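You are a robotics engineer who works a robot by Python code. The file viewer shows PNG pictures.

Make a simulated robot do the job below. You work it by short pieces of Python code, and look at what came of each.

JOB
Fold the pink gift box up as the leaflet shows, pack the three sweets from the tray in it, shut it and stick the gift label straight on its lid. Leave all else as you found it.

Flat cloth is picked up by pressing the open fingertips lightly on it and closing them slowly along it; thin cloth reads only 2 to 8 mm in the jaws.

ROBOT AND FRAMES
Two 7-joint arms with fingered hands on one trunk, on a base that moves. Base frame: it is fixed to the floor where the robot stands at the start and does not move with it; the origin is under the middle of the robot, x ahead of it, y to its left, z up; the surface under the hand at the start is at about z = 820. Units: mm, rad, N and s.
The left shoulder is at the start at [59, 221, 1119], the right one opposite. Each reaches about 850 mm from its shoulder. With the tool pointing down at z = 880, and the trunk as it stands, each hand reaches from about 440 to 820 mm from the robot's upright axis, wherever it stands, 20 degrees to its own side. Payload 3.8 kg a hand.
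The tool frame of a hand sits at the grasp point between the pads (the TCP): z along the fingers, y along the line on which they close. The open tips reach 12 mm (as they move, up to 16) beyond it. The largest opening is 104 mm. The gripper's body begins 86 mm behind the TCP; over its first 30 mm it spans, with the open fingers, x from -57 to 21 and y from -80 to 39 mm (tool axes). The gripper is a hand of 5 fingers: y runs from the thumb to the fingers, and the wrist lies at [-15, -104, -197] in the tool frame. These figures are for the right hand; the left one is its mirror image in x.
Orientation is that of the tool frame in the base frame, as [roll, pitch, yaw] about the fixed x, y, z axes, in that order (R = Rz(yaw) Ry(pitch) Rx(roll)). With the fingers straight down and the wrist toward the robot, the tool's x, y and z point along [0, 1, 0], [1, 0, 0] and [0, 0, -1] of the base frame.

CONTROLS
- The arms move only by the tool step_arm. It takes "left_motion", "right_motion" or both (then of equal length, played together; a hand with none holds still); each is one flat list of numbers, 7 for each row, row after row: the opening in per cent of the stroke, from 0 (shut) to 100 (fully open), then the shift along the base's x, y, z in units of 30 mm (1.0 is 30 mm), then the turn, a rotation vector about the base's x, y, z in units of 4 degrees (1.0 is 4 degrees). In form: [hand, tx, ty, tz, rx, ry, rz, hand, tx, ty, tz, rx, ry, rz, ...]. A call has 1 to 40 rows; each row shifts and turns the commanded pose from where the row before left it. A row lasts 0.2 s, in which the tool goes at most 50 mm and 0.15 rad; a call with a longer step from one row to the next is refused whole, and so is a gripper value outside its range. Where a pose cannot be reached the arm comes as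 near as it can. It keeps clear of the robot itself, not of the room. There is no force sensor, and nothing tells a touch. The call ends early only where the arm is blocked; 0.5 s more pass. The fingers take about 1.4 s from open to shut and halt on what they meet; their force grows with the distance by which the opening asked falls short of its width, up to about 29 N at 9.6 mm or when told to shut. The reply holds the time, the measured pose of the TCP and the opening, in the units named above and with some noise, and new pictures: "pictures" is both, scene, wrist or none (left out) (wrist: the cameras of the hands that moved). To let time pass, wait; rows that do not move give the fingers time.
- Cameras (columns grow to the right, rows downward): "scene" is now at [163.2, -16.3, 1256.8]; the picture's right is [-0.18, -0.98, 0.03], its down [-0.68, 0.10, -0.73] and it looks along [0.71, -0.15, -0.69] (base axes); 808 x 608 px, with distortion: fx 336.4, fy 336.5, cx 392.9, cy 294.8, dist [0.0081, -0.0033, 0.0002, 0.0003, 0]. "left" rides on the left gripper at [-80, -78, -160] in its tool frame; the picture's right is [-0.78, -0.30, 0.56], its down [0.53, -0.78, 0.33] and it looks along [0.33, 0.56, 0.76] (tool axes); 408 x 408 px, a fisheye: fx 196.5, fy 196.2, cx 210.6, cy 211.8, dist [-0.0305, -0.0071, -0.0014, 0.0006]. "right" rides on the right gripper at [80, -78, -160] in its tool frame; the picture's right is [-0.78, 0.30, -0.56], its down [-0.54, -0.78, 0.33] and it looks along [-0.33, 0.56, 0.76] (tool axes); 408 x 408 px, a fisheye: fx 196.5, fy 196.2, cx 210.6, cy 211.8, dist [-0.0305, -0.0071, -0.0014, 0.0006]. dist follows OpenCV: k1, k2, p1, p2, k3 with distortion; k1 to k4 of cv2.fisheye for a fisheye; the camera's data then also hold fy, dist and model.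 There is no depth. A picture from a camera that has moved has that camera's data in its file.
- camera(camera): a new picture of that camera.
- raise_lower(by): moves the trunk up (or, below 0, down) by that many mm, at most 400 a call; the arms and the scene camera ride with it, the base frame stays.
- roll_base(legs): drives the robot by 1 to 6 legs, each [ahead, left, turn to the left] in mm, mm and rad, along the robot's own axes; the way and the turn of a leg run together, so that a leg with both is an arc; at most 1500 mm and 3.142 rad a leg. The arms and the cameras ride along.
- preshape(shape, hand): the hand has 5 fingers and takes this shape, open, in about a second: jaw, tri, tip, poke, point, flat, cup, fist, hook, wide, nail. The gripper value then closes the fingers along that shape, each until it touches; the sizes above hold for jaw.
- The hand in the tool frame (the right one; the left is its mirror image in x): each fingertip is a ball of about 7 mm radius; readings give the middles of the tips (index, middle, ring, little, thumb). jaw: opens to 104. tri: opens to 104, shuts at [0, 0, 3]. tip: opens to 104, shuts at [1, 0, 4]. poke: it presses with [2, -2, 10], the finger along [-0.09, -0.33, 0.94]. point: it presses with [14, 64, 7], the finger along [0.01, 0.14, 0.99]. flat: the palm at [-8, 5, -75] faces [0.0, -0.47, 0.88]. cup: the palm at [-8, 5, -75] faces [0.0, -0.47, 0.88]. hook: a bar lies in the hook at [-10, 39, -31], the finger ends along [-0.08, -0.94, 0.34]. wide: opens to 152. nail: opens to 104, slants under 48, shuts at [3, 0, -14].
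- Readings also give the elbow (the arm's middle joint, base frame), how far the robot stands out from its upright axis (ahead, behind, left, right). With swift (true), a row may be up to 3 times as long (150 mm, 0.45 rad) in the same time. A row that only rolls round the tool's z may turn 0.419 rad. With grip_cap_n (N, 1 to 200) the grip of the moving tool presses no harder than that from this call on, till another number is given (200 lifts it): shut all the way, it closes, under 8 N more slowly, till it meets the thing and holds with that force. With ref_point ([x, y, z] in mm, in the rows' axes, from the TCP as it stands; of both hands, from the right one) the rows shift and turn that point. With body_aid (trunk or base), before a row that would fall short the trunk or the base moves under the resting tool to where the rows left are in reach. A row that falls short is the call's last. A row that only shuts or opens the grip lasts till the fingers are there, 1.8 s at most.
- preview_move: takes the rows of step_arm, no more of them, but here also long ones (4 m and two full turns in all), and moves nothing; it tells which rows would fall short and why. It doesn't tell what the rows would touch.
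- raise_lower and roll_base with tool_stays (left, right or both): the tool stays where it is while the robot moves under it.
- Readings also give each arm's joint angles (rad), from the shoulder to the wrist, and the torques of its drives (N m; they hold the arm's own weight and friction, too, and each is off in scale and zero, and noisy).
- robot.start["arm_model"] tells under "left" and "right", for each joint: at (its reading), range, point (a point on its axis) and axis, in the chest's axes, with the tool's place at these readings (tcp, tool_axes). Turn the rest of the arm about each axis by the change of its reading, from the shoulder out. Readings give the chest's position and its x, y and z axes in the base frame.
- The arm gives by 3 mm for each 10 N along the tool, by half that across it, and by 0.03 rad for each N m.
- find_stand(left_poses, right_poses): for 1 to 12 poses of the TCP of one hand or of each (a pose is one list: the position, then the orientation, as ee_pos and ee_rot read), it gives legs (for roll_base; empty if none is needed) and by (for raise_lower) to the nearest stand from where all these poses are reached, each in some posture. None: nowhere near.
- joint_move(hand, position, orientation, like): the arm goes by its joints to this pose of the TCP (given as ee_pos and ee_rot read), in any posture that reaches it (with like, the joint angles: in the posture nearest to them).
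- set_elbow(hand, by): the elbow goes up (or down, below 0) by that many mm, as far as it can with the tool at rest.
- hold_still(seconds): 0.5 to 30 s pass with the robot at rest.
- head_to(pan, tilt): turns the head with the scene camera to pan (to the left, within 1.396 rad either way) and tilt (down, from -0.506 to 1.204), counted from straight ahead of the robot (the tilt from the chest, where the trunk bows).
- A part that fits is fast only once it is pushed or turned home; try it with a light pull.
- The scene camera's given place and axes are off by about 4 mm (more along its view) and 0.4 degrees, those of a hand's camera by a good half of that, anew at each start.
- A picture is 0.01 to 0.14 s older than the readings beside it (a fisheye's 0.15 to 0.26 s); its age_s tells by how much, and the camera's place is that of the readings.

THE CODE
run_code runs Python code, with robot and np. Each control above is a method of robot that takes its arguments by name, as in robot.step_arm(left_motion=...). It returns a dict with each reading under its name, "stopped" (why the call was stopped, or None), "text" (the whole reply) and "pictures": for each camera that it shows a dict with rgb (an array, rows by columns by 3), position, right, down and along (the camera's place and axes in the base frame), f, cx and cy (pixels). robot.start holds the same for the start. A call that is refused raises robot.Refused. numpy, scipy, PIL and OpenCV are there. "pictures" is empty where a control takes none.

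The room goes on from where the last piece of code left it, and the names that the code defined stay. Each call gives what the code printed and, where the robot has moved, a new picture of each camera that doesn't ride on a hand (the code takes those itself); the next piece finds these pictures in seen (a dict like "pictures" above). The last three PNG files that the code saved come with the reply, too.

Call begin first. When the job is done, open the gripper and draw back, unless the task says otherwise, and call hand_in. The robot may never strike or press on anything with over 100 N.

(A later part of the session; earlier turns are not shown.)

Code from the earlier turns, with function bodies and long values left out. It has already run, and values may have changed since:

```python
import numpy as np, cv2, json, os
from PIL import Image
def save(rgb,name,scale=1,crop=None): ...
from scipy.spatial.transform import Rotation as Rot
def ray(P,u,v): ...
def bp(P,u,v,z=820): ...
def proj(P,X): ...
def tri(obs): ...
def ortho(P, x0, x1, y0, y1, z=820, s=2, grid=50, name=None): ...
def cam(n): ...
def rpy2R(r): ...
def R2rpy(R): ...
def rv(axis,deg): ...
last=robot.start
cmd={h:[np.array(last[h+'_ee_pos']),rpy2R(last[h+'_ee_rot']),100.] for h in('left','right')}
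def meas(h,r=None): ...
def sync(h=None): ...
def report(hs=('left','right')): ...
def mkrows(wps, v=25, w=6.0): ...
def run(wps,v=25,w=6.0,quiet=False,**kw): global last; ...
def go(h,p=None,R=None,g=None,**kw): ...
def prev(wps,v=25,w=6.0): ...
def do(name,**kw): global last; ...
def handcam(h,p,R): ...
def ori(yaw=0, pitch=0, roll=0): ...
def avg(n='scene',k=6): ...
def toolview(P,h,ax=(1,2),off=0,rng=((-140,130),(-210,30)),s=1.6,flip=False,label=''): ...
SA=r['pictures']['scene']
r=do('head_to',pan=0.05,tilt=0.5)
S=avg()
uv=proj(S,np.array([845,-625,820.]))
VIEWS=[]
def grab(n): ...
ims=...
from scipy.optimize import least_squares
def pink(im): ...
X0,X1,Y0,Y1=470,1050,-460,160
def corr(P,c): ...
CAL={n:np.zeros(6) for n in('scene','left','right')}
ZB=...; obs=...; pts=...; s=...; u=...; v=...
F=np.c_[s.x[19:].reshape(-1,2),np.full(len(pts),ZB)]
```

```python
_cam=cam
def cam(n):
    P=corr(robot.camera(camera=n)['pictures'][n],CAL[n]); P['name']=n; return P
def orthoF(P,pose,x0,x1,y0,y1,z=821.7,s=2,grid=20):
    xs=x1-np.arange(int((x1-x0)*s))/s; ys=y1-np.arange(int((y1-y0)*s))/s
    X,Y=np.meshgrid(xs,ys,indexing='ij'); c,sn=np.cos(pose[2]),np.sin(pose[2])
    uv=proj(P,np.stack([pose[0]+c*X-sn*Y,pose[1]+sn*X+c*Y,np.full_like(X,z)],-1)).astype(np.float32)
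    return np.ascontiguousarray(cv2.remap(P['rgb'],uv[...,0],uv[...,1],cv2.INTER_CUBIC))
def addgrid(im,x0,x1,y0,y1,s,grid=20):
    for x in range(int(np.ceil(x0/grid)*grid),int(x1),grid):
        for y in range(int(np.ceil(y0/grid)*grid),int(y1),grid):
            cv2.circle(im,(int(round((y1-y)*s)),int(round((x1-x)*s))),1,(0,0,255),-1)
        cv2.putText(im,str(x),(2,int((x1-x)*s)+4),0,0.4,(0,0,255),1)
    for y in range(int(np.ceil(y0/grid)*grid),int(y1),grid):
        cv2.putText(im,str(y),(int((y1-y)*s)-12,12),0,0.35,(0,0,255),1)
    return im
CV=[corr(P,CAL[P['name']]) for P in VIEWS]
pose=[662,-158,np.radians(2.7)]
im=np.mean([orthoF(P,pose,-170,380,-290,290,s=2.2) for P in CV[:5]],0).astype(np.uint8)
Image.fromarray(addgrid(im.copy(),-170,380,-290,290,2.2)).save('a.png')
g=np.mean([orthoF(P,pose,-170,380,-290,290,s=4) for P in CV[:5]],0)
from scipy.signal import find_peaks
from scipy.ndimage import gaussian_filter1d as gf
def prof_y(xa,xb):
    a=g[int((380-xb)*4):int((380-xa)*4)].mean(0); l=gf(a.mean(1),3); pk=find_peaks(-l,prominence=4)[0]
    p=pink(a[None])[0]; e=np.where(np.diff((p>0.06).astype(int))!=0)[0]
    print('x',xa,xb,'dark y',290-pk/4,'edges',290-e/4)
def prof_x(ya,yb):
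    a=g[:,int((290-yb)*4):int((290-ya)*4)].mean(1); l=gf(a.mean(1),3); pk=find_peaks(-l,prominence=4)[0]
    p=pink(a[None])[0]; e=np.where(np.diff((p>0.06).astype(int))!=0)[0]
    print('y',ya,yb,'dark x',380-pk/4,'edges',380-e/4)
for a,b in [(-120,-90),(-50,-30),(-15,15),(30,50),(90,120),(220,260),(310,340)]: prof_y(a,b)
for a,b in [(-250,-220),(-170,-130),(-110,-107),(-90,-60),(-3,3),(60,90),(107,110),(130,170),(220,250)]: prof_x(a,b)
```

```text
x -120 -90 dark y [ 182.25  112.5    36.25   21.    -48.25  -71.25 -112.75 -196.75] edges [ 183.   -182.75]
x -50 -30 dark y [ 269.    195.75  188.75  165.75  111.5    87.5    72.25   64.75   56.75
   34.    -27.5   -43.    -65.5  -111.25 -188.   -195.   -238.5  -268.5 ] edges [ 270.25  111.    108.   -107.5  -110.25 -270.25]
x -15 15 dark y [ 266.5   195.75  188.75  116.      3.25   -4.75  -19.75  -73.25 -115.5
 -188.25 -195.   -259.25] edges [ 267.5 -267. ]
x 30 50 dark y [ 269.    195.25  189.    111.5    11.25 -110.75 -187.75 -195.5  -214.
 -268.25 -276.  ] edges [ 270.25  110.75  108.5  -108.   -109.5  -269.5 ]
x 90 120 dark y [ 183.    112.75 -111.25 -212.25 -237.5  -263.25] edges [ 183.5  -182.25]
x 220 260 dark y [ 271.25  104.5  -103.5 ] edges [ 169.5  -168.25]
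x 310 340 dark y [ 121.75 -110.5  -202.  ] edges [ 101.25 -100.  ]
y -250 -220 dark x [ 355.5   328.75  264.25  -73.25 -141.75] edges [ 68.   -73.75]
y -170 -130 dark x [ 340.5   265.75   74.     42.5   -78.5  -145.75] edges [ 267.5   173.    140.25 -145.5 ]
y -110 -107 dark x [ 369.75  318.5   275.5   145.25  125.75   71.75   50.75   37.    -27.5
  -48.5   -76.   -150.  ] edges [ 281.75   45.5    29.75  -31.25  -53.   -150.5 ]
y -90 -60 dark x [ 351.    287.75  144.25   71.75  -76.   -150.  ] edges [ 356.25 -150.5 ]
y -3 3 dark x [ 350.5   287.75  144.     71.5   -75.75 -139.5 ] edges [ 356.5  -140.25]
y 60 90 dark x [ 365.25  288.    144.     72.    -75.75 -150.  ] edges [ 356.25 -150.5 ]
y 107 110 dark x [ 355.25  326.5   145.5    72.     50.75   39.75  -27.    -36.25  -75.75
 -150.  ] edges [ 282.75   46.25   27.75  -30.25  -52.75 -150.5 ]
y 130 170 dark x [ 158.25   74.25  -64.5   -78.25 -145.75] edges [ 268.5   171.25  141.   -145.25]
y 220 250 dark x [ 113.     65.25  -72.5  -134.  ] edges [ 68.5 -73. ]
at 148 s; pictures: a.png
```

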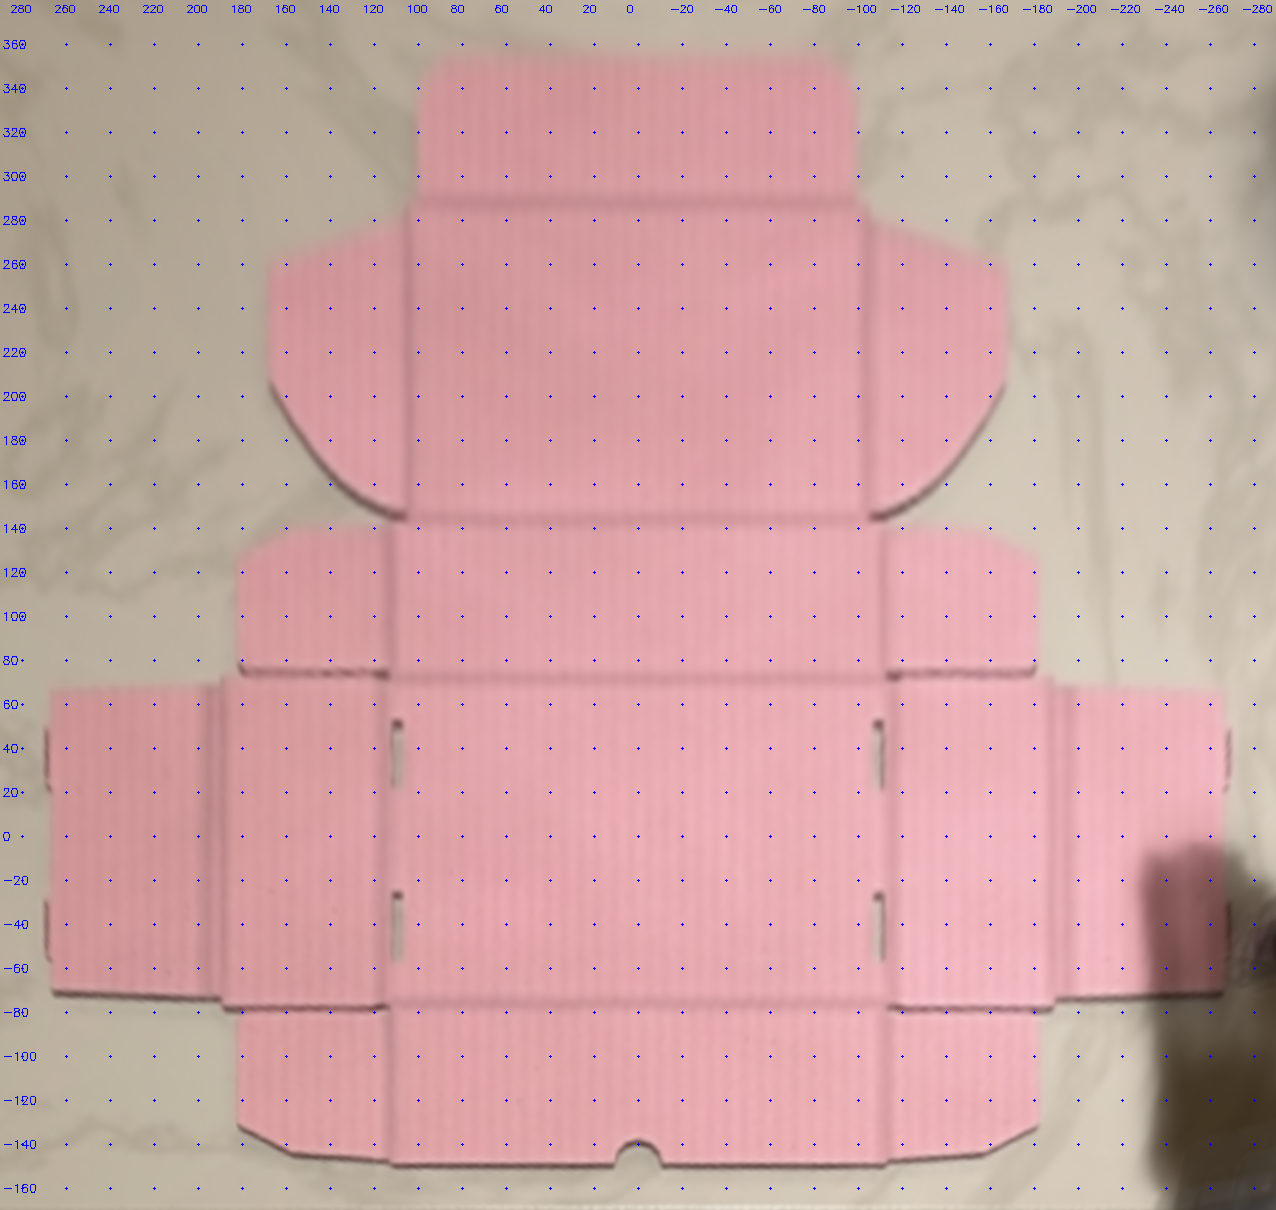

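```python
AM=robot.start['arm_model']
def chest(r=None):
    r=r or last; return np.array(r['chest position']),np.array(r['chest axes']).T
def fk(h,q,ch=None):
    m=AM[h]; R=np.eye(3); t=np.zeros(3); pts=[];axs=[]
    for i in range(7):
        a=np.array(m['axis'][i]);p=np.array(m['point'][i]); pts.append(R@p+t);axs.append(R@a)
        Ri=Rot.from_rotvec(a/np.linalg.norm(a)*(q[i]-m['at'][i])).as_matrix()
        t=R@(p-Ri@p)+t; R=R@Ri
    cp,cR=ch or chest()
    return cR@(R@np.array(m['tcp'])+t)+cp, cR@R@np.array(m['tool_axes']).T, np.array(pts)@cR.T+cp, np.array(axs)@cR.T
LIM=np.array(AM['left']['range'])
def ik(h,p,R,q0,ch=None,it=60,center=0.1):
    q=np.array(q0,float); mid=LIM.mean(1); half=(LIM[:,1]-LIM[:,0])/2
    for k in range(it):
        pp,RR,pts,axs=fk(h,q,ch)
        e=np.r_[(np.array(p)-pp)/300,Rot.from_matrix(R@RR.T).as_rotvec()]
        J=np.vstack([np.cross(axs,pp-pts).T/300,axs.T]); Ji=J.T@np.linalg.inv(J@J.T+1e-3*np.eye(6))
        g=-((q-mid)/half)**5*(center if k<it-15 else 0)
        dq=Ji@e+(np.eye(7)-Ji@J)@g; dq*=min(1,0.3/ (np.abs(dq).max()+1e-9))
        q=np.clip(q+dq,LIM[:,0],LIM[:,1])
    pp,RR,pts,axs=fk(h,q,ch)
    return q,np.linalg.norm(pp-p)+300*np.linalg.norm(Rot.from_matrix(R@RR.T).as_rotvec()),pts
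QN=[0.6,0.6,-0.2,1.7,0.9,-1.3,0.0]
def jgo(h,p,R,like=None):
    q,e,pts=ik(h,np.array(p,float),R,like or QN)
    r=do('joint_move',hand=h,position=[float(x) for x in p],orientation=[float(x) for x in R2rpy(R)],like=[float(x) for x in q])
    cmd[h][0]=np.array(p,float);cmd[h][1]=R; report([h]); print('elbow',last[h+'_elbow'])
# box model
def T(R=np.eye(3),t=(0,0,0)):
    M=np.eye(4);M[:3,:3]=R;M[:3,3]=t;return M
def hinge(p,a,deg):
    R=rv(a,deg); p=np.array([p[0],p[1],0.]); return T(R,p-R@p)
def mir(pl,s): return [(x,s*y) for x,y in pl]
PAN={'base':(None,None,None,[(-73.8,-115.7),(-73.8,115.7),(73.8,115.7),(73.8,-115.7)]),
'F':('base',(-73.8,0),(0,1,0),[(-73.8,-112.3),(-73.8,112.3),(-147,112.3),(-147,11),(-137,0),(-147,-11),(-147,-112.3)]),
'B':('base',(73.8,0),(0,-1,0),[(73.8,-112.3),(73.8,112.3),(146,112.3),(146,-112.3)]),
'lid':('B',(146,0),(0,-1,0),[(146,-104),(146,104),(290,104),(290,-104)]),
'tuck':('lid',(290,0),(0,-1,0),[(290,-100),(290,100),(345,99),(357,88),(357,-88),(345,-99)])}
for s,n in((1,'L'),(-1,'R')):
    PAN['eF'+n]=('F',(0,s*112.3),(s,0,0),mir([(-77,112.3),(-77,182),(-130,182),(-142,158),(-145,112.3)],s))
    PAN['eB'+n]=('B',(0,s*112.3),(s,0,0),mir([(77,112.3),(77,182),(130,182),(142,158),(144,112.3)],s))
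    PAN['O'+n]=('base',(0,s*115.7),(s,0,0),mir([(-75,115.7),(-75,188.4),(75,188.4),(75,115.7)],s))
    PAN['b'+n]=('O'+n,(0,s*188.4),(s,0,0),mir([(-71,188.4),(-71,195.4),(71,195.4),(71,188.4)],s))
    PAN['I'+n]=('b'+n,(0,s*195.4),(s,0,0),mir([(-71,195.4),(-69,266.5),(69,266.5),(71,195.4)],s))
    PAN['w'+n]=('lid',(0,s*104),(s,0,0),mir([(148,104),(156,125),(175,146),(208,167.5),(262,167.5),(283,104)],s))
BOX={'x':660.0,'y':-157.8,'th':2.7,'z':821.2}; BOX.update({k:0. for k in PAN if k!='base'})
def boxT(B):
    Ts={'base':T(rv([0,0,1],B['th']),(B['x'],B['y'],B['z']))}
    for k,(par,p,a,pl) in PAN.items():
        if par: Ts[k]=Ts[par]@hinge(p,a,B[k])
    return Ts
def bpt(panel,x,y,z=0,B=None): return (boxT(B or BOX)[panel]@np.array([x,y,z,1.]))[:3]
def W(x,y,z): # box frame (z above counter) -> base
    return rv([0,0,1],BOX['th'])@np.array([x,y,0.])+np.array([BOX['x'],BOX['y'],820+z])
def Winv(p): return rv([0,0,1],-BOX['th'])@(np.array(p)-np.array([BOX['x'],BOX['y'],820]))
def O(yaw=0,pitch=0,roll=0): return ori(yaw+BOX['th'],pitch,roll)
def view(P,s=2.5,crop=None,wire=True,B=None,gam=1.0):
    B=B or BOX
    if crop is None:
        if P['model']=='radial':
            c=proj(P,W(30,0,40)).astype(int); crop=(max(0,c[0]-200),max(0,c[1]-170),min(808,c[0]+200),min(608,c[1]+110))
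        else: crop=(0,0,408,408)
    x0,y0,x1,y1=crop
    im=cv2.resize(P['rgb'][y0:y1,x0:x1],None,fx=s,fy=s,interpolation=cv2.INTER_CUBIC)
    if gam!=1: im=(255*(im/255.)**gam).astype(np.uint8)
    if wire:
        Ts=boxT(B)
        for k,(par,p,a,pl) in PAN.items():
            pl=np.array(pl+[pl[0]],float)
            for i in range(len(pl)-1):
                n=max(2,int(np.linalg.norm(pl[i+1]-pl[i])/7)); Q=np.linspace(pl[i],pl[i+1],n)
                X=(np.c_[Q,np.zeros(n),np.ones(n)]@Ts[k].T)[:,:3]
                for u,v in (proj(P,X)-[x0,y0]+0.5)*s-0.5:
                    if 0<=u<im.shape[1] and 0<=v<im.shape[0]: cv2.circle(im,(int(round(u)),int(round(v))),1,(0,60,255),-1)
    P['crop']=crop;P['s']=s
    return im
def px(P,u,v): return P['crop'][0]+(u+0.5)/P['s']-0.5,P['crop'][1]+(v+0.5)/P['s']-0.5
PIC={}
def look(names=('scene',),wire=True,s=None,crop=None):
    for n,f in zip(names,'abc'):
        P=avg(n,2); PIC[n]=P
        Image.fromarray(view(P,s=s or (2.6 if n=='scene' else 2.2),wire=wire,crop=crop if n=='scene' else None)).save(f+'.png')
_run=run
def run(wps,v=25,w=6.0,quiet=False,**kw):
    global last
    rows,states=mkrows(wps,v,w); hs=list(rows); n=len(rows[hs[0]])
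    for s in range(0,n,40):
        a={h+'_motion':[float(x) for r in rows[h][s:s+40] for x in r] for h in hs}
        last=robot.step_arm(**a,**kw)
        for h in hs: cmd[h]=list(states[h][min(n,s+40)-1])
        head=last['text'].split('clock:')[0].strip()
        extra=[l for l in last['text'].split('\n') if ('row' in l or 'short' in l or 'block' in l)]
        if head: print('NOTE',head)
        elif extra: print('NOTE',extra)
        if last['stopped'] or 'short' in last['text']:
            print('STOPPED',last['stopped']); report(hs)
            for h in hs: sync(h)
            raise RuntimeError('move ended early')
    if not quiet: report(hs)
    return True
for h in('left','right'): print(fk(h,last[h+'_joint angles'])[0]-meas(h)[0])
r=do('raise_lower',by=70); sync(); print(r['text'])
do('head_to',pan=0,tilt=0.65)
look()
```

```text
[0.12401906 0.53562993 0.7581573 ]
[ 0.76741696 -0.62577297 -0.28948557]
clock: 151.9
left_ee_pos: [561.0, 128.7, 1030.3]
left_ee_rot: [2.706, 0.001, 1.22]
left_gripper_width: 103.9
left_shape: jaw
left_fingertips: [[-5.8, 58.8, 2.6], [11.1, 59.6, 4.4], [27.6, 60.4, -0.6], [42.9, 56.6, -18.5], [0.2, -59.7, 2.2]]
left_joint angles: [0.387, 1.079, -0.164, 2.033, 1.068, -0.834, 0.147]
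left_joint torques: [9.34, 7.22, 6.55, 2.68, 0.11, 1.11, 0.02]
left_elbow: [110.1, 319.7, 1068.2]
right_ee_pos: [531.5, -422.5, 1023.4]
right_ee_rot: [2.77, -0.019, 1.86]
right_gripper_width: 97.2
right_shape: jaw
right_fingertips: [[6.0, 56.9, 3.0], [-11.3, 59.1, 4.1], [-26.3, 59.1, 0.5], [-43.3, 57.8, -18.8], [-0.2, -58.6, 2.3]]
right_joint angles: [0.009, 1.136, 0.175, 2.244, 0.935, -0.927, 0.394]
right_joint torques: [6.86, 9.2, 7.81, 3.82, -0.42, 0.79, 0.12]
right_elbow: [100.1, -645.2, 1070.1]
trunk travel left (down, up): [-268.0, 188.0]
robot x, y, heading: [19.2, -159.5, 0.037]
stands out: [622.0, 340.0, 555.0, 566.0]
chest position: [20.9, -159.8, 1197.4]
chest axes: [[0.9945, 0.0456, -0.0946], [-0.0458, 0.9989, 0.0], [0.0945, 0.0044, 0.9955]]
head pan, tilt: [0.0, 0.6]
at 153 s; pictures: scene, a.png
```

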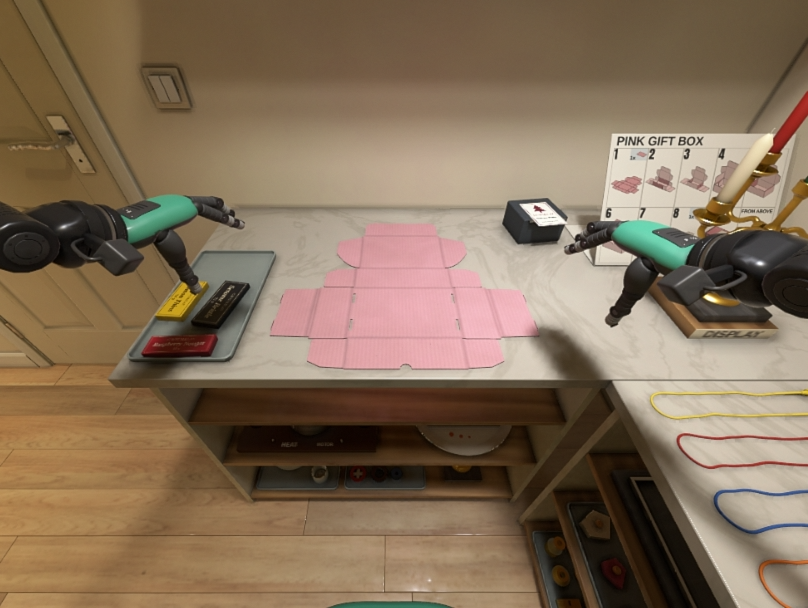

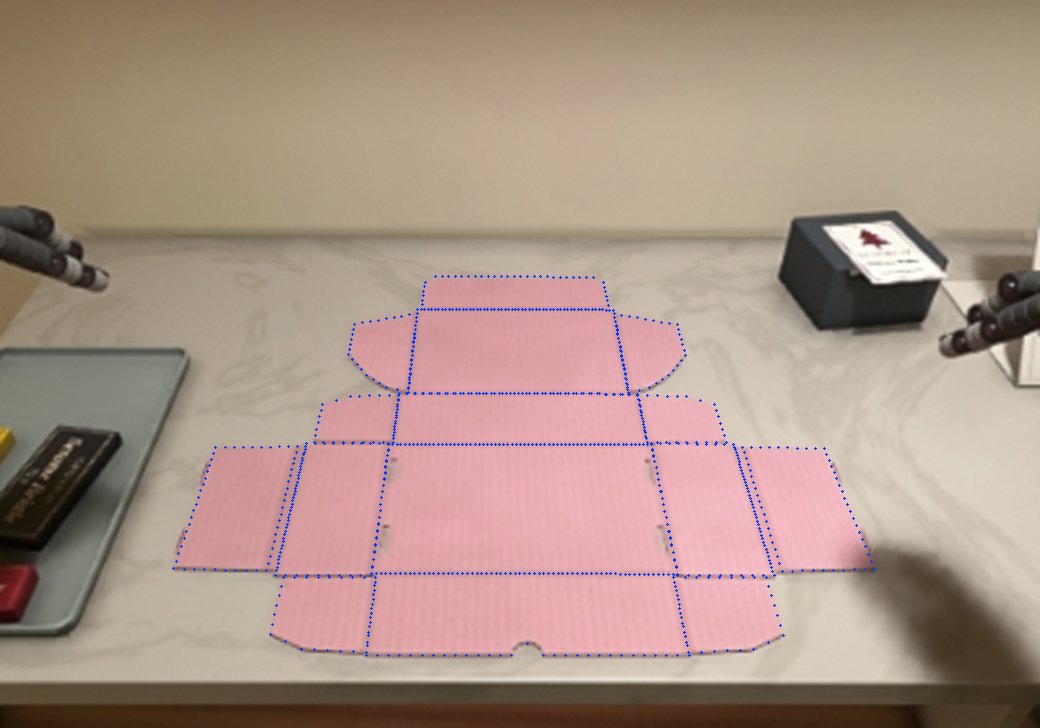

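```python
do('preshape',shape='nail',hand='right'); cmd['right'][2]=100
run({'left':[(W(20,65,80),O(-80,0),50)],'right':[(W(-130,-120,120),O(15,10),44)]})
print(last['right_fingertips'])
def tips(h):
    p,R=meas(h); return np.array(last[h+'_fingertips'])@R.T+p
def tb(h): return np.array([Winv(t) for t in tips(h)]).round(1)
go('left',W(20,65,20),v=15)
for z in [16,14,13,12,11,10]:
    go('left',W(20,65,z),quiet=True)
    print(z,Winv(meas('left')[0]).round(1),tb('left')[:,2],last['left_joint torques'])
look(('scene','left'))
```

```text
NOTE ['left hand out of reach, approached as far as the arm can: row 12 (row 12: the arm is stretched; short by 6.0 mm and 0.017 rad)']
STOPPED None
left p [674.6 -87.1 903.8] dp [-2.3  4.8  3.8] dr [-0.6 -0.3  1.3] w 51.7 q [ 1.39  0.   -0.77  0.32  1.35 -1.29 -1.26]
right p [ 536.9 -283.3  942.4] dp [1.1 0.5 2.4] dr [ 0.4 -0.3 -0. ] w 45.8 q [ 0.53  0.76 -0.53  2.14  0.52 -1.27  0.55]
Traceback (most recent call last):
  File "code15", line 3, in <module>
    run({'left':[(W(20,65,80),O(-80,0),50)],'right':[(W(-130,-120,120),O(15,10),44)]})
    ~~~^^^^^^^^^^^^^^^^^^^^^^^^^^^^^^^^^^^^^^^^^^^^^^^^^^^^^^^^^^^^^^^^^^^^^^^^^^^^^^^
  File "code14", line 100, in run
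    raise RuntimeError('move ended early')
RuntimeError: move ended early
at 159 s; pictures: scene
```

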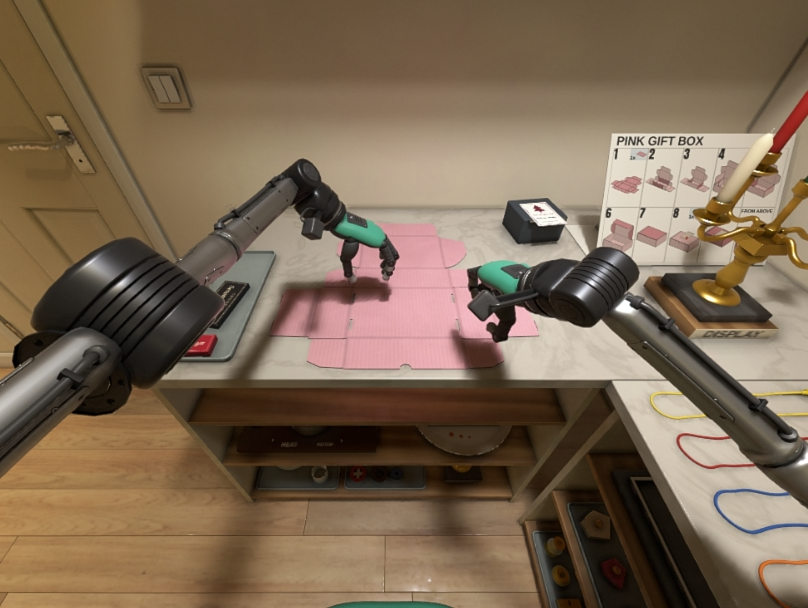

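```python
def tips(h):
    p,R=meas(h); return np.array(last[h+'_fingertips'])@R.T+p
def tb(h): return np.array([Winv(t) for t in tips(h)]).round(1)
run({'left':[(W(-50,100,120),O(-70,0),50)],'right':[(W(-150,-120,140),O(20,10),44)]})
do('raise_lower',by=-30); do('roll_base',legs=[[80,0,0]]); sync()
do('head_to',pan=0,tilt=0.7)
run({'left':[(W(20,65,80),O(-80,0),50)],'right':[(W(-130,-120,120),O(20,10),44)]})
print(last['right_fingertips'])
go('left',W(20,65,20),v=15)
for z in [16,14,13,12,11,10]:
    go('left',W(20,65,z),quiet=True)
    print(z,Winv(meas('left')[0]).round(1),tb('left')[:,2],last['left_joint torques'])
look(('scene','left'))
```

```text
left p [604.4 -60.5 938.8] dp [-0.9 -0.2 -1.2] dr [ 0.4  0.  -0.1] w 51.7 q [ 1.1   0.43 -0.79  1.29  1.29 -1.35 -0.65]
right p [ 515.2 -283.6  958.4] dp [-0.6  1.1 -1.6] dr [-0.1  0.   0.4] w 46.2 q [ 0.52  0.82 -0.49  2.22  0.65 -1.28  0.49]
left p [678.5 -91.9 899.7] dp [ 1.6  0.  -0.3] dr [-0.1 -0.   0.1] w 51.7 q [ 1.05  0.28 -0.65  1.26  1.2  -1.47 -0.81]
right p [ 535.9 -283.9  940.7] dp [ 0.1 -0.1  0.7] dr [0.  0.1 0.2] w 46.2 q [ 0.34  0.88 -0.34  2.47  0.63 -1.35  0.56]
[[1.4, 29.5, -14.1], [-9.4, -4.0, -46.8], [-24.8, -6.8, -55.0], [-36.1, -7.9, -62.4], [1.3, -31.1, -15.1]]
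left p [677.7 -91.6 839.1] dp [ 0.8  0.3 -0.9] dr [-0.1 -0.   0.1] w 51.7 q [ 0.98  0.27 -0.67  1.2   1.18 -1.37 -0.9 ]
16 [19.3 65.5 15.5] [11.5 11.3 15.6 28.5 12.6] [15.34, -1.13, 4.5, 5.64, 0.69, 0.5, 0.09]
14 [19.4 65.5 15.4] [11.4 11.2 15.5 28.4 12.5] [14.72, -1.46, 3.6, 4.39, 0.49, 0.52, -0.05]
13 [19.4 65.4 15.2] [11.2 11.  15.3 28.3 12.3] [13.97, -1.63, 2.89, 4.11, 0.35, 0.59, -0.08]
12 [19.9 63.7 15.1] [11.2 11.  15.2 28.2 12.1] [12.81, -0.25, 3.15, 3.36, 0.14, 0.35, -0.07]
11 [19.9 63.7 15.1] [11.2 11.1 15.3 28.3 12. ] [13.19, -1.28, 2.52, 3.07, 0.11, 0.39, -0.03]
10 [19.9 63.5 15.3] [11.3 11.2 15.4 28.3 12.3] [11.84, -0.95, 2.15, 2.3, -0.1, 0.37, -0.13]
at 170 s; pictures: scene, a.png, b.png
```

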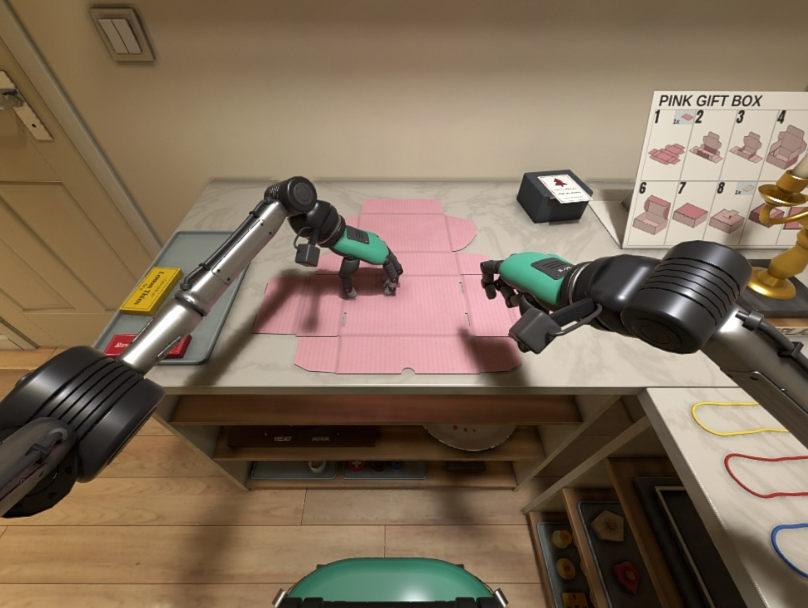

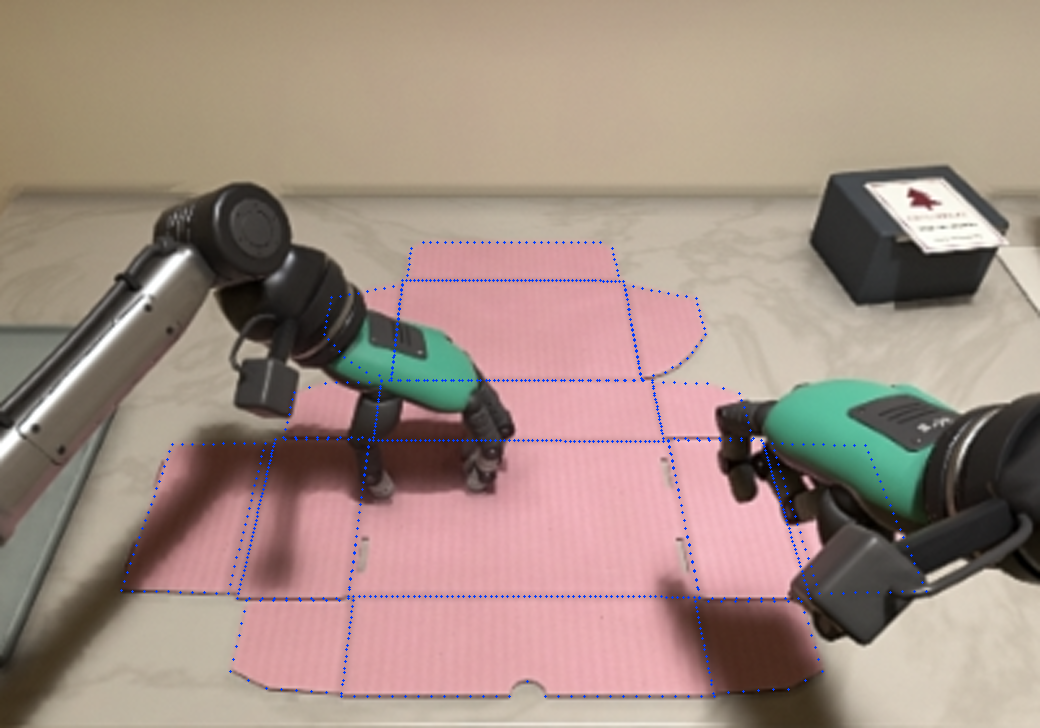

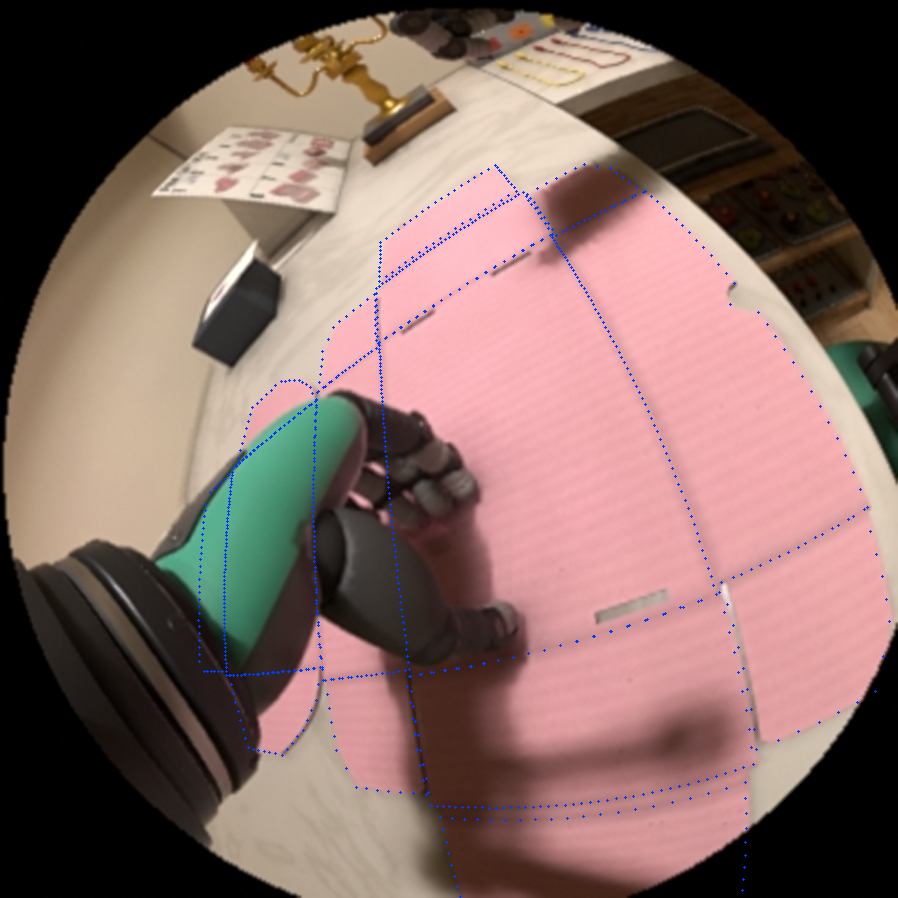

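```python
def at(h,pt_tool,pw,R): return np.asarray(pw,float)-R@np.asarray(pt_tool,float)
TH=np.array([1.3,-31.1,-15.1]); Rn=O(10,5)
go('right',at('right',TH,W(-160,-65,40),Rn),Rn)
go('right',at('right',TH,W(-160,-65,16),Rn),v=10)
for z in [13,11,10,9,8,7,6,5]:
    go('right',at('right',TH,W(-160,-65,z),Rn),quiet=True)
    print(z,tb('right')[[4,0]].tolist(),last['right_joint torques'][:4])
P=avg('right',3); save(P['rgb'],'a.png',7,(150,190,280,320))
P=avg('left',3); c=proj(P,W(-150,-65,5)).astype(int); print(c); save(P['rgb'],'b.png',8,(c[0]-50,c[1]-50,c[0]+50,c[1]+50))
```

```text
right p [ 534.7 -225.3  847.4] dp [-0.3 -0.9 -0.3] dr [-0.1 -0.3 -0. ] w 46.2 q [ 0.36  0.62 -0.69  2.3   0.17 -1.45  0.74]
right p [ 535.8 -224.9  824.5] dp [ 0.8 -0.5  0.8] dr [-0.1 -0.3 -0. ] w 46.2 q [ 0.33  0.62 -0.7   2.26  0.13 -1.38  0.75]
13 [[-159.9, -64.9, 13.1], [-100.4, -54.4, 17.6]] [7.38, 1.71, 4.46, 7.24]
11 [[-159.3, -65.4, 11.2], [-99.8, -54.8, 15.7]] [7.35, 1.91, 4.85, 7.18]
10 [[-159.1, -66.6, 10.5], [-99.6, -56.0, 15.0]] [7.31, 1.41, 4.63, 6.55]
9 [[-160.0, -66.8, 10.2], [-100.5, -56.3, 14.7]] [7.62, 1.71, 4.58, 7.08]
8 [[-160.0, -65.9, 9.0], [-100.5, -55.4, 13.5]] [7.67, 1.1, 4.59, 6.45]
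7 [[-159.9, -65.9, 8.9], [-100.4, -55.4, 13.4]] [6.92, 1.39, 4.11, 5.08]
6 [[-159.9, -65.9, 8.9], [-100.4, -55.3, 13.3]] [6.8, 1.92, 4.08, 5.57]
5 [[-158.8, -65.7, 9.2], [-100.4, -55.0, 13.0]] [6.17, 1.82, 3.43, 4.78]
[312  98]
at 177 s; pictures: scene, a.png, b.png
```

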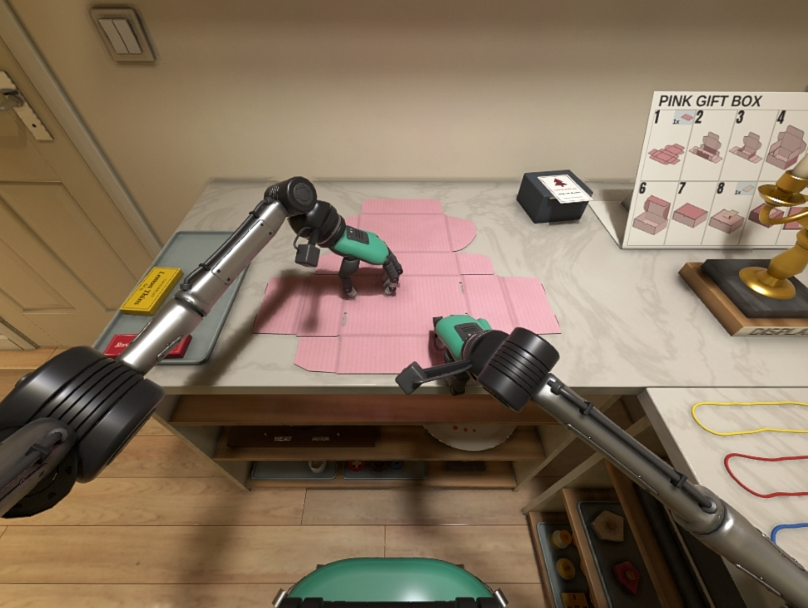

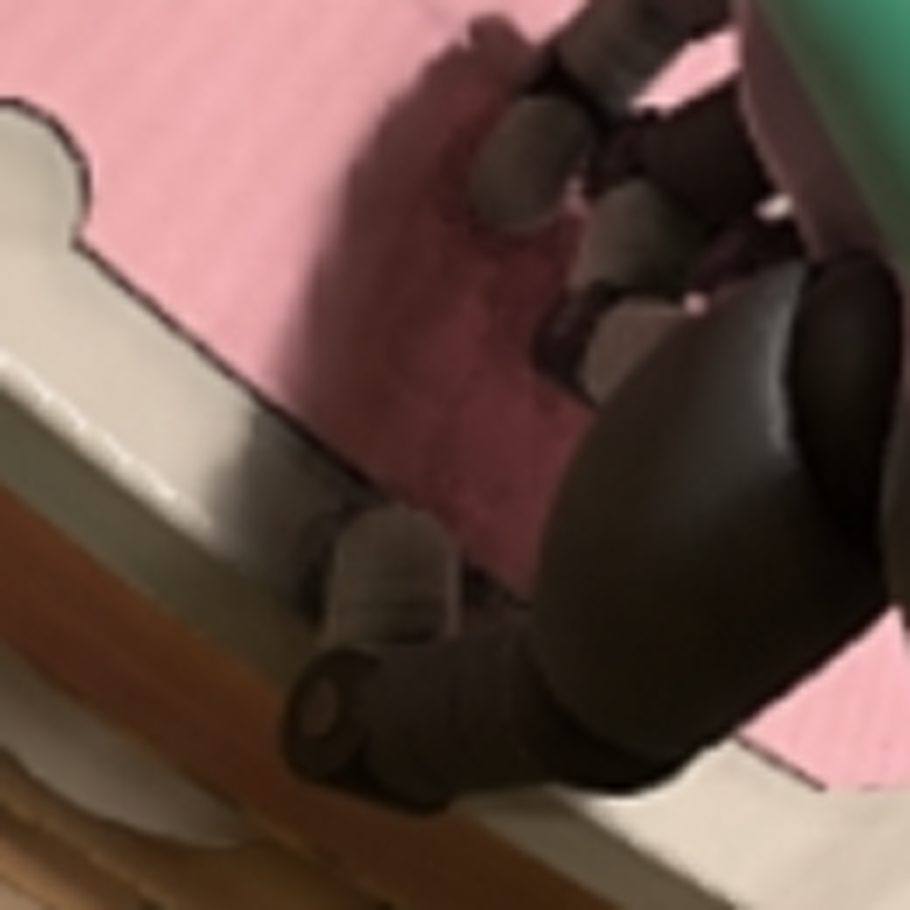

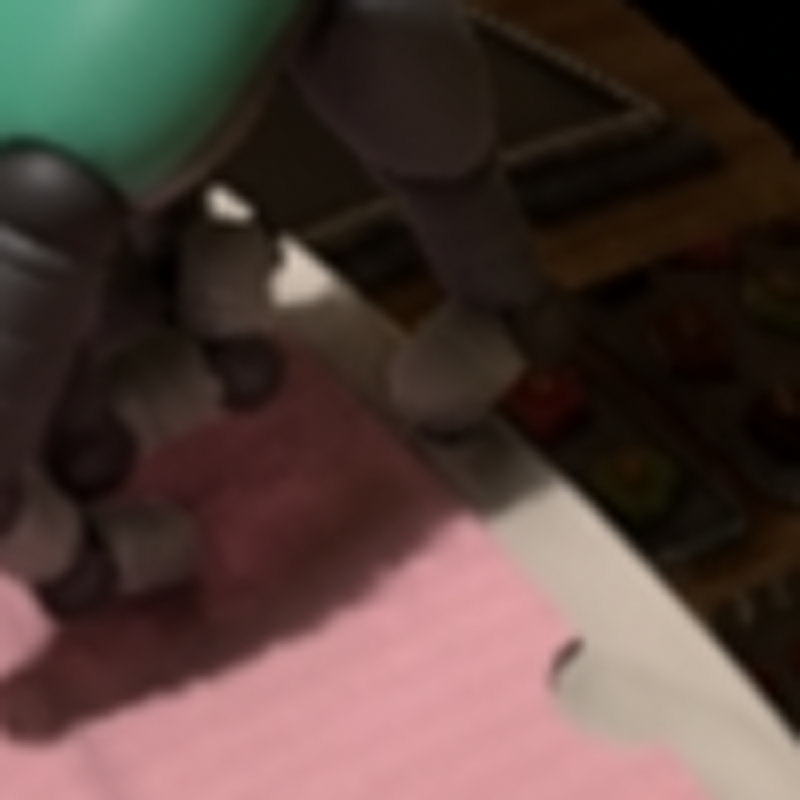

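```python
def closeup(n,X,r=45,s=5,k=2,gam=0.7):
    P=avg(n,k); c=proj(P,X).astype(int); h,w=P['rgb'].shape[:2]
    x0=int(np.clip(c[0]-r,0,w-2*r)); y0=int(np.clip(c[1]-r,0,h-2*r)); PIC[n]=P
    return view(P,s=s,crop=(x0,y0,x0+2*r,y0+2*r),wire=False,gam=gam)
ims=[];ims2=[]
for x in [-156,-152,-149,-146]:
    go('right',at('right',TH,W(x,-65,6.5),Rn),quiet=True,v=3)
    print(x,tb('right')[[4,0]].tolist(),last['right_joint torques'][:4])
    ims.append(closeup('right',W(-150,-65,5),r=35)); ims2.append(closeup('left',W(-150,-65,5),r=35))
Image.fromarray(np.vstack([np.hstack(ims),np.hstack(ims2)])).save('a.png')
```

```text
-156 [[-155.1, -65.8, 9.6], [-95.9, -55.0, 13.5]] [6.59, 1.53, 4.12, 5.28]
-152 [[-153.1, -66.1, 8.2], [-92.8, -54.8, 13.4]] [7.5, 2.69, 5.0, 4.74]
-149 [[-150.7, -66.1, 8.4], [-91.1, -55.0, 13.5]] [7.81, 1.73, 4.85, 5.06]
-146 [[-147.2, -67.9, 7.4], [-87.8, -56.1, 12.0]] [8.15, 1.27, 4.93, 5.08]
at 181 s; pictures: scene, a.png
```

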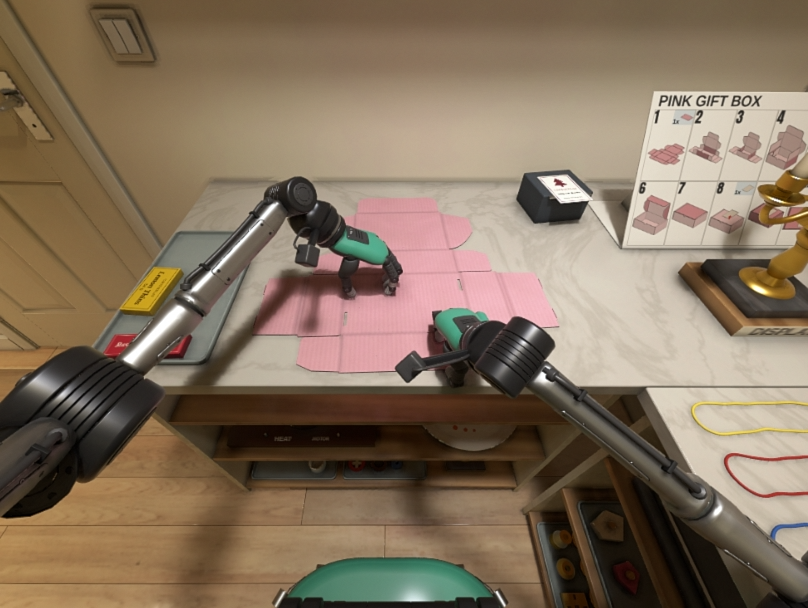

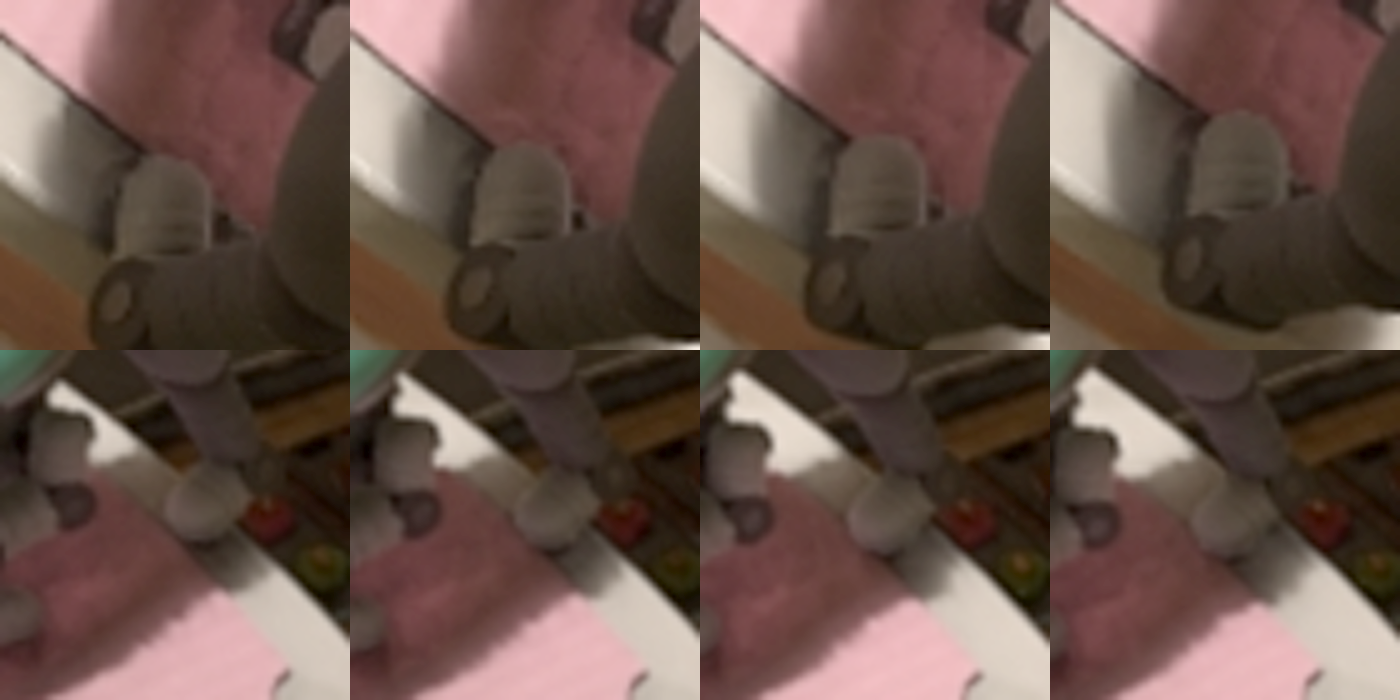

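```python
ims=[];ims2=[]
for x,z in [(-146,11),(-145,16),(-143.5,23),(-141,32)]:
    go('right',at('right',TH,W(x,-65,z),Rn),quiet=True,v=3)
    print(x,tb('right')[[4,0]].tolist(),last['right_joint torques'][:4])
    ims.append(closeup('right',W(-150,-45,5),r=58,s=3)); ims2.append(closeup('left',W(-150,-45,5),r=58,s=3))
Image.fromarray(np.vstack([np.hstack(ims),np.hstack(ims2)])).save('a.png')
```

```text
-146 [[-145.5, -66.3, 8.4], [-85.8, -55.5, 14.1]] [9.22, 0.67, 4.83, 6.92]
-145 [[-144.1, -65.2, 15.9], [-85.9, -56.3, 20.7]] [7.84, 1.48, 4.72, 6.62]
-143.5 [[-141.9, -63.7, 22.9], [-83.6, -54.8, 27.6]] [8.6, 0.52, 4.77, 7.22]
-141 [[-139.4, -64.8, 31.8], [-81.2, -55.7, 36.5]] [8.61, 0.65, 5.1, 6.12]
at 185 s; pictures: scene, a.png
```

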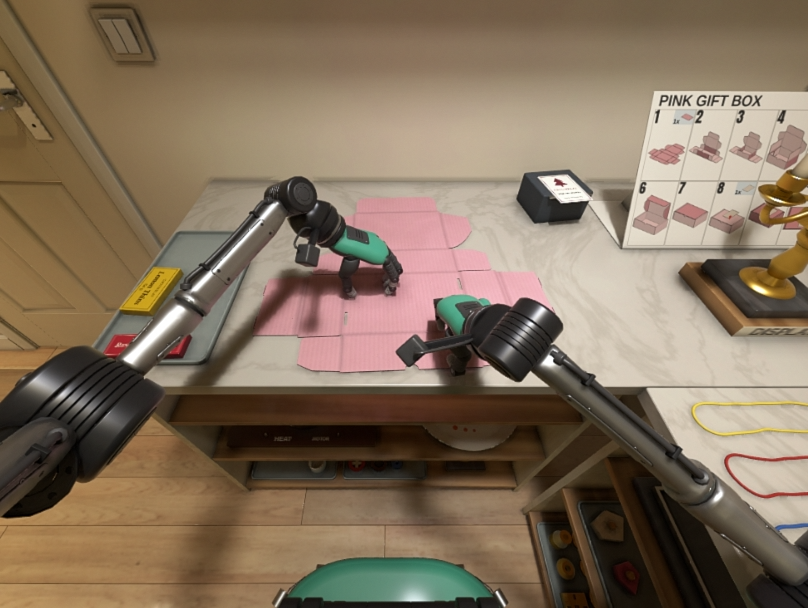

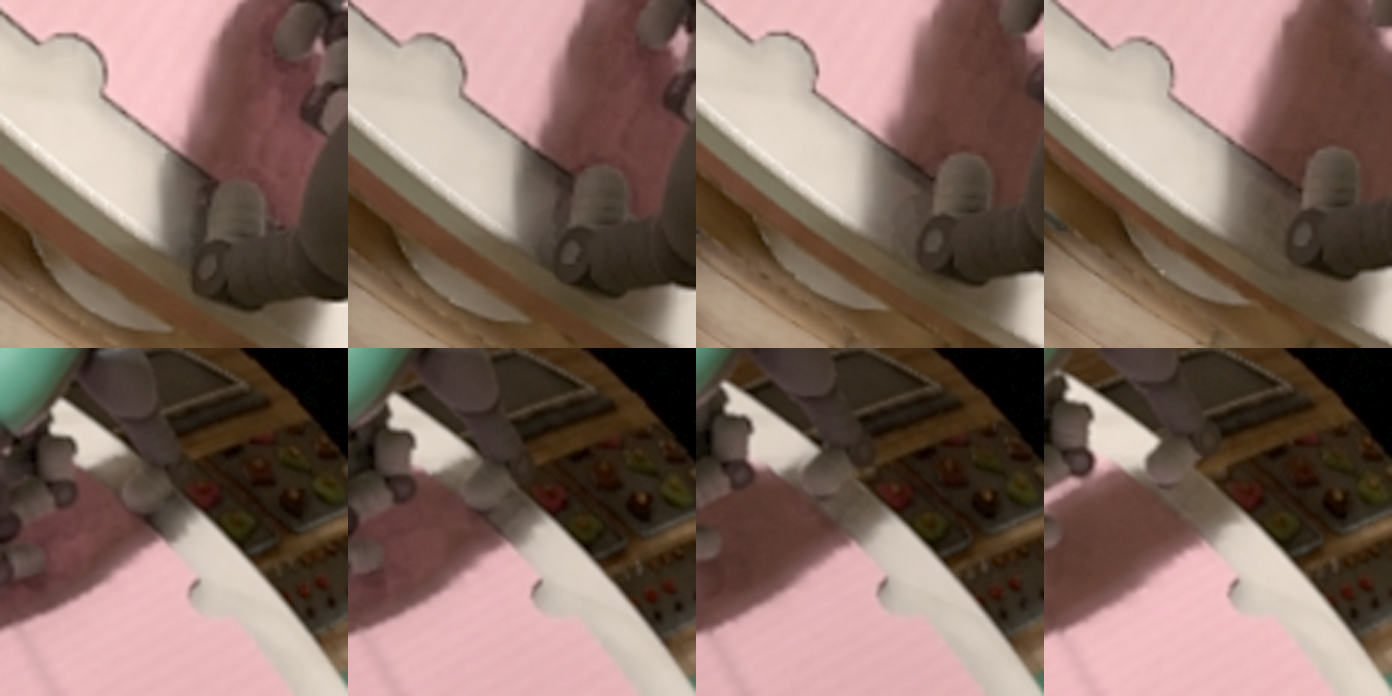

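```python
from scipy.ndimage import distance_transform_edt as edt, map_coordinates
def masks(P,up=2):
    im=cv2.resize(P['rgb'],None,fx=up,fy=up,interpolation=cv2.INTER_CUBIC).astype(np.float32)+2
    R,G,Bc=im[...,0],im[...,1],im[...,2]; br=im.mean(-1)
    pk=(((R+Bc)/2-G)/br>0.085)&(Bc/R>0.5)&(R/G>1.2)&(br>38)
    pk=cv2.morphologyEx(pk.astype(np.uint8),cv2.MORPH_OPEN,np.ones((5,5),np.uint8))
    pk=cv2.morphologyEx(pk,cv2.MORPH_CLOSE,np.ones((5,5),np.uint8))>0
    bad=(~pk)&((br<75)|(G>R*1.1))
    bad=cv2.morphologyEx(bad.astype(np.uint8),cv2.MORPH_OPEN,np.ones((7,7),np.uint8))
    bad=cv2.dilate(bad,np.ones((13,13),np.uint8))>0
    sdf=(edt(~pk)-edt(pk)); sdf=(sdf-0.5*np.sign(sdf))/up
    return pk,bad,sdf
SAMP={}
for k,(par,p,a,pl) in PAN.items():
    pl=np.array(pl+[pl[0]],float); Q=[]
    for i in range(len(pl)-1):
        n=max(1,int(np.linalg.norm(pl[i+1]-pl[i])/6)); Q+=list(pl[i]+(pl[i+1]-pl[i])*((np.arange(n)+.5)/n)[:,None])
    Q=np.array(Q); SAMP[k]=np.c_[Q,np.zeros(len(Q)),np.ones(len(Q))]
def allpts(B):
    Ts=boxT(B); return [(SAMP[k]@Ts[k].T)[:,:3] for k in PAN]
def fit(Ps,keys=('x','y','th'),B=None,upd=True,gates=(14,7,3.5,2.5),verbose=True):
    B=dict(B or BOX); Ms=[masks(P) for P in Ps]; keys=list(keys)
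    for gate in gates:
        L=allpts(B); X=np.vstack(L); sel=[]
        for P,(pk,bad,sdf) in zip(Ps,Ms):
            m=np.zeros(pk.shape,np.uint8)
            for Xk in L: cv2.fillPoly(m,[np.round(np.clip(proj(P,Xk)*2+0.5,-3000,3000)).astype(np.int32)],1)
            m=cv2.morphologyEx(m,cv2.MORPH_CLOSE,np.ones((9,9),np.uint8)); d=edt(m)
            uv=proj(P,X)*2+0.5; h,w=pk.shape
            ok=(uv[:,0]>10)&(uv[:,0]<w-10)&(uv[:,1]>10)&(uv[:,1]<h-10)
            if P['model']!='radial': ok&=np.hypot(uv[:,0]-2*P['cx'],uv[:,1]-2*P['cy'])<385
            iu=np.clip(np.round(uv).astype(int),0,[w-1,h-1])
            ok&=(d[iu[:,1],iu[:,0]]<2.5)&(~bad[iu[:,1],iu[:,0]])&(np.abs(sdf[iu[:,1],iu[:,0]])<gate)
            sel.append(ok)
        x0=np.array([B[k] for k in keys])
        def res(x):
            Bb=dict(B); Bb.update(zip(keys,x)); X=np.vstack(allpts(Bb)); out=[]
            for P,(pk,bad,sdf),ok in zip(Ps,Ms,sel):
                uv=proj(P,X[ok])*2+0.5; out.append(map_coordinates(sdf,[uv[:,1],uv[:,0]],order=1,mode='nearest'))
            return np.concatenate(out+[(x-x0)*0.05])
        def jac(x):
            return np.stack([(res(x+e*0.5)-res(x-e*0.5)) for e in np.eye(len(x))],1)
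        s=least_squares(res,x0,jac=jac,loss='soft_l1',f_scale=gate/4,max_nfev=15); B.update(zip(keys,map(float,s.x)))
    sd=np.sqrt(np.diag(np.linalg.inv(s.jac.T@s.jac)))
    if verbose: print('fit',{k:f'{B[k]:.1f}±{e:.1f}' for k,e in zip(keys,sd)},'n',[int(o.sum()) for o in sel],'rms',np.sqrt(np.mean(s.fun**2)).round(2))
    if upd: BOX.update(B)
    return B
go('right',W(-60,-110,90),O(40,5))
go('left',W(20,65,30),v=10)
fit([avg('scene',2)]); fit([avg('left',2)],upd=False); fit([avg('right',2)],upd=False)
for y in (300,150,400):
    pass
S=avg('scene',3); im=orthoF(S,[660,-157.8,np.radians(2.7)],-220,-130,-330,330,z=820,s=2); Image.fromarray(addgrid(im,-220,-130,-330,330,2,10)).save('a.png')
```

```text
right p [ 606.1 -271.6  910.1] dp [ 0.9 -1.1  0.1] dr [-0.1 -0.2 -0. ] w 45.2 q [ 0.62  0.79 -0.5   2.06  0.97 -1.24  0.05]
left p [676.  -92.5 850. ] dp [-0.9 -0.6  0. ] dr [-0.3 -0.1  0.1] w 52.4 q [ 0.98  0.28 -0.67  1.22  1.18 -1.39 -0.88]
fit {'x': '666.3±0.2', 'y': '-157.3±0.3', 'th': '5.2±0.1'} n [220] rms 0.47
fit {'x': '664.6±0.2', 'y': '-159.5±0.5', 'th': '5.4±0.1'} n [172] rms 0.72
fit {'x': '665.2±0.2', 'y': '-157.7±0.4', 'th': '5.1±0.1'} n [190] rms 0.59
at 187 s; pictures: scene, a.png
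```

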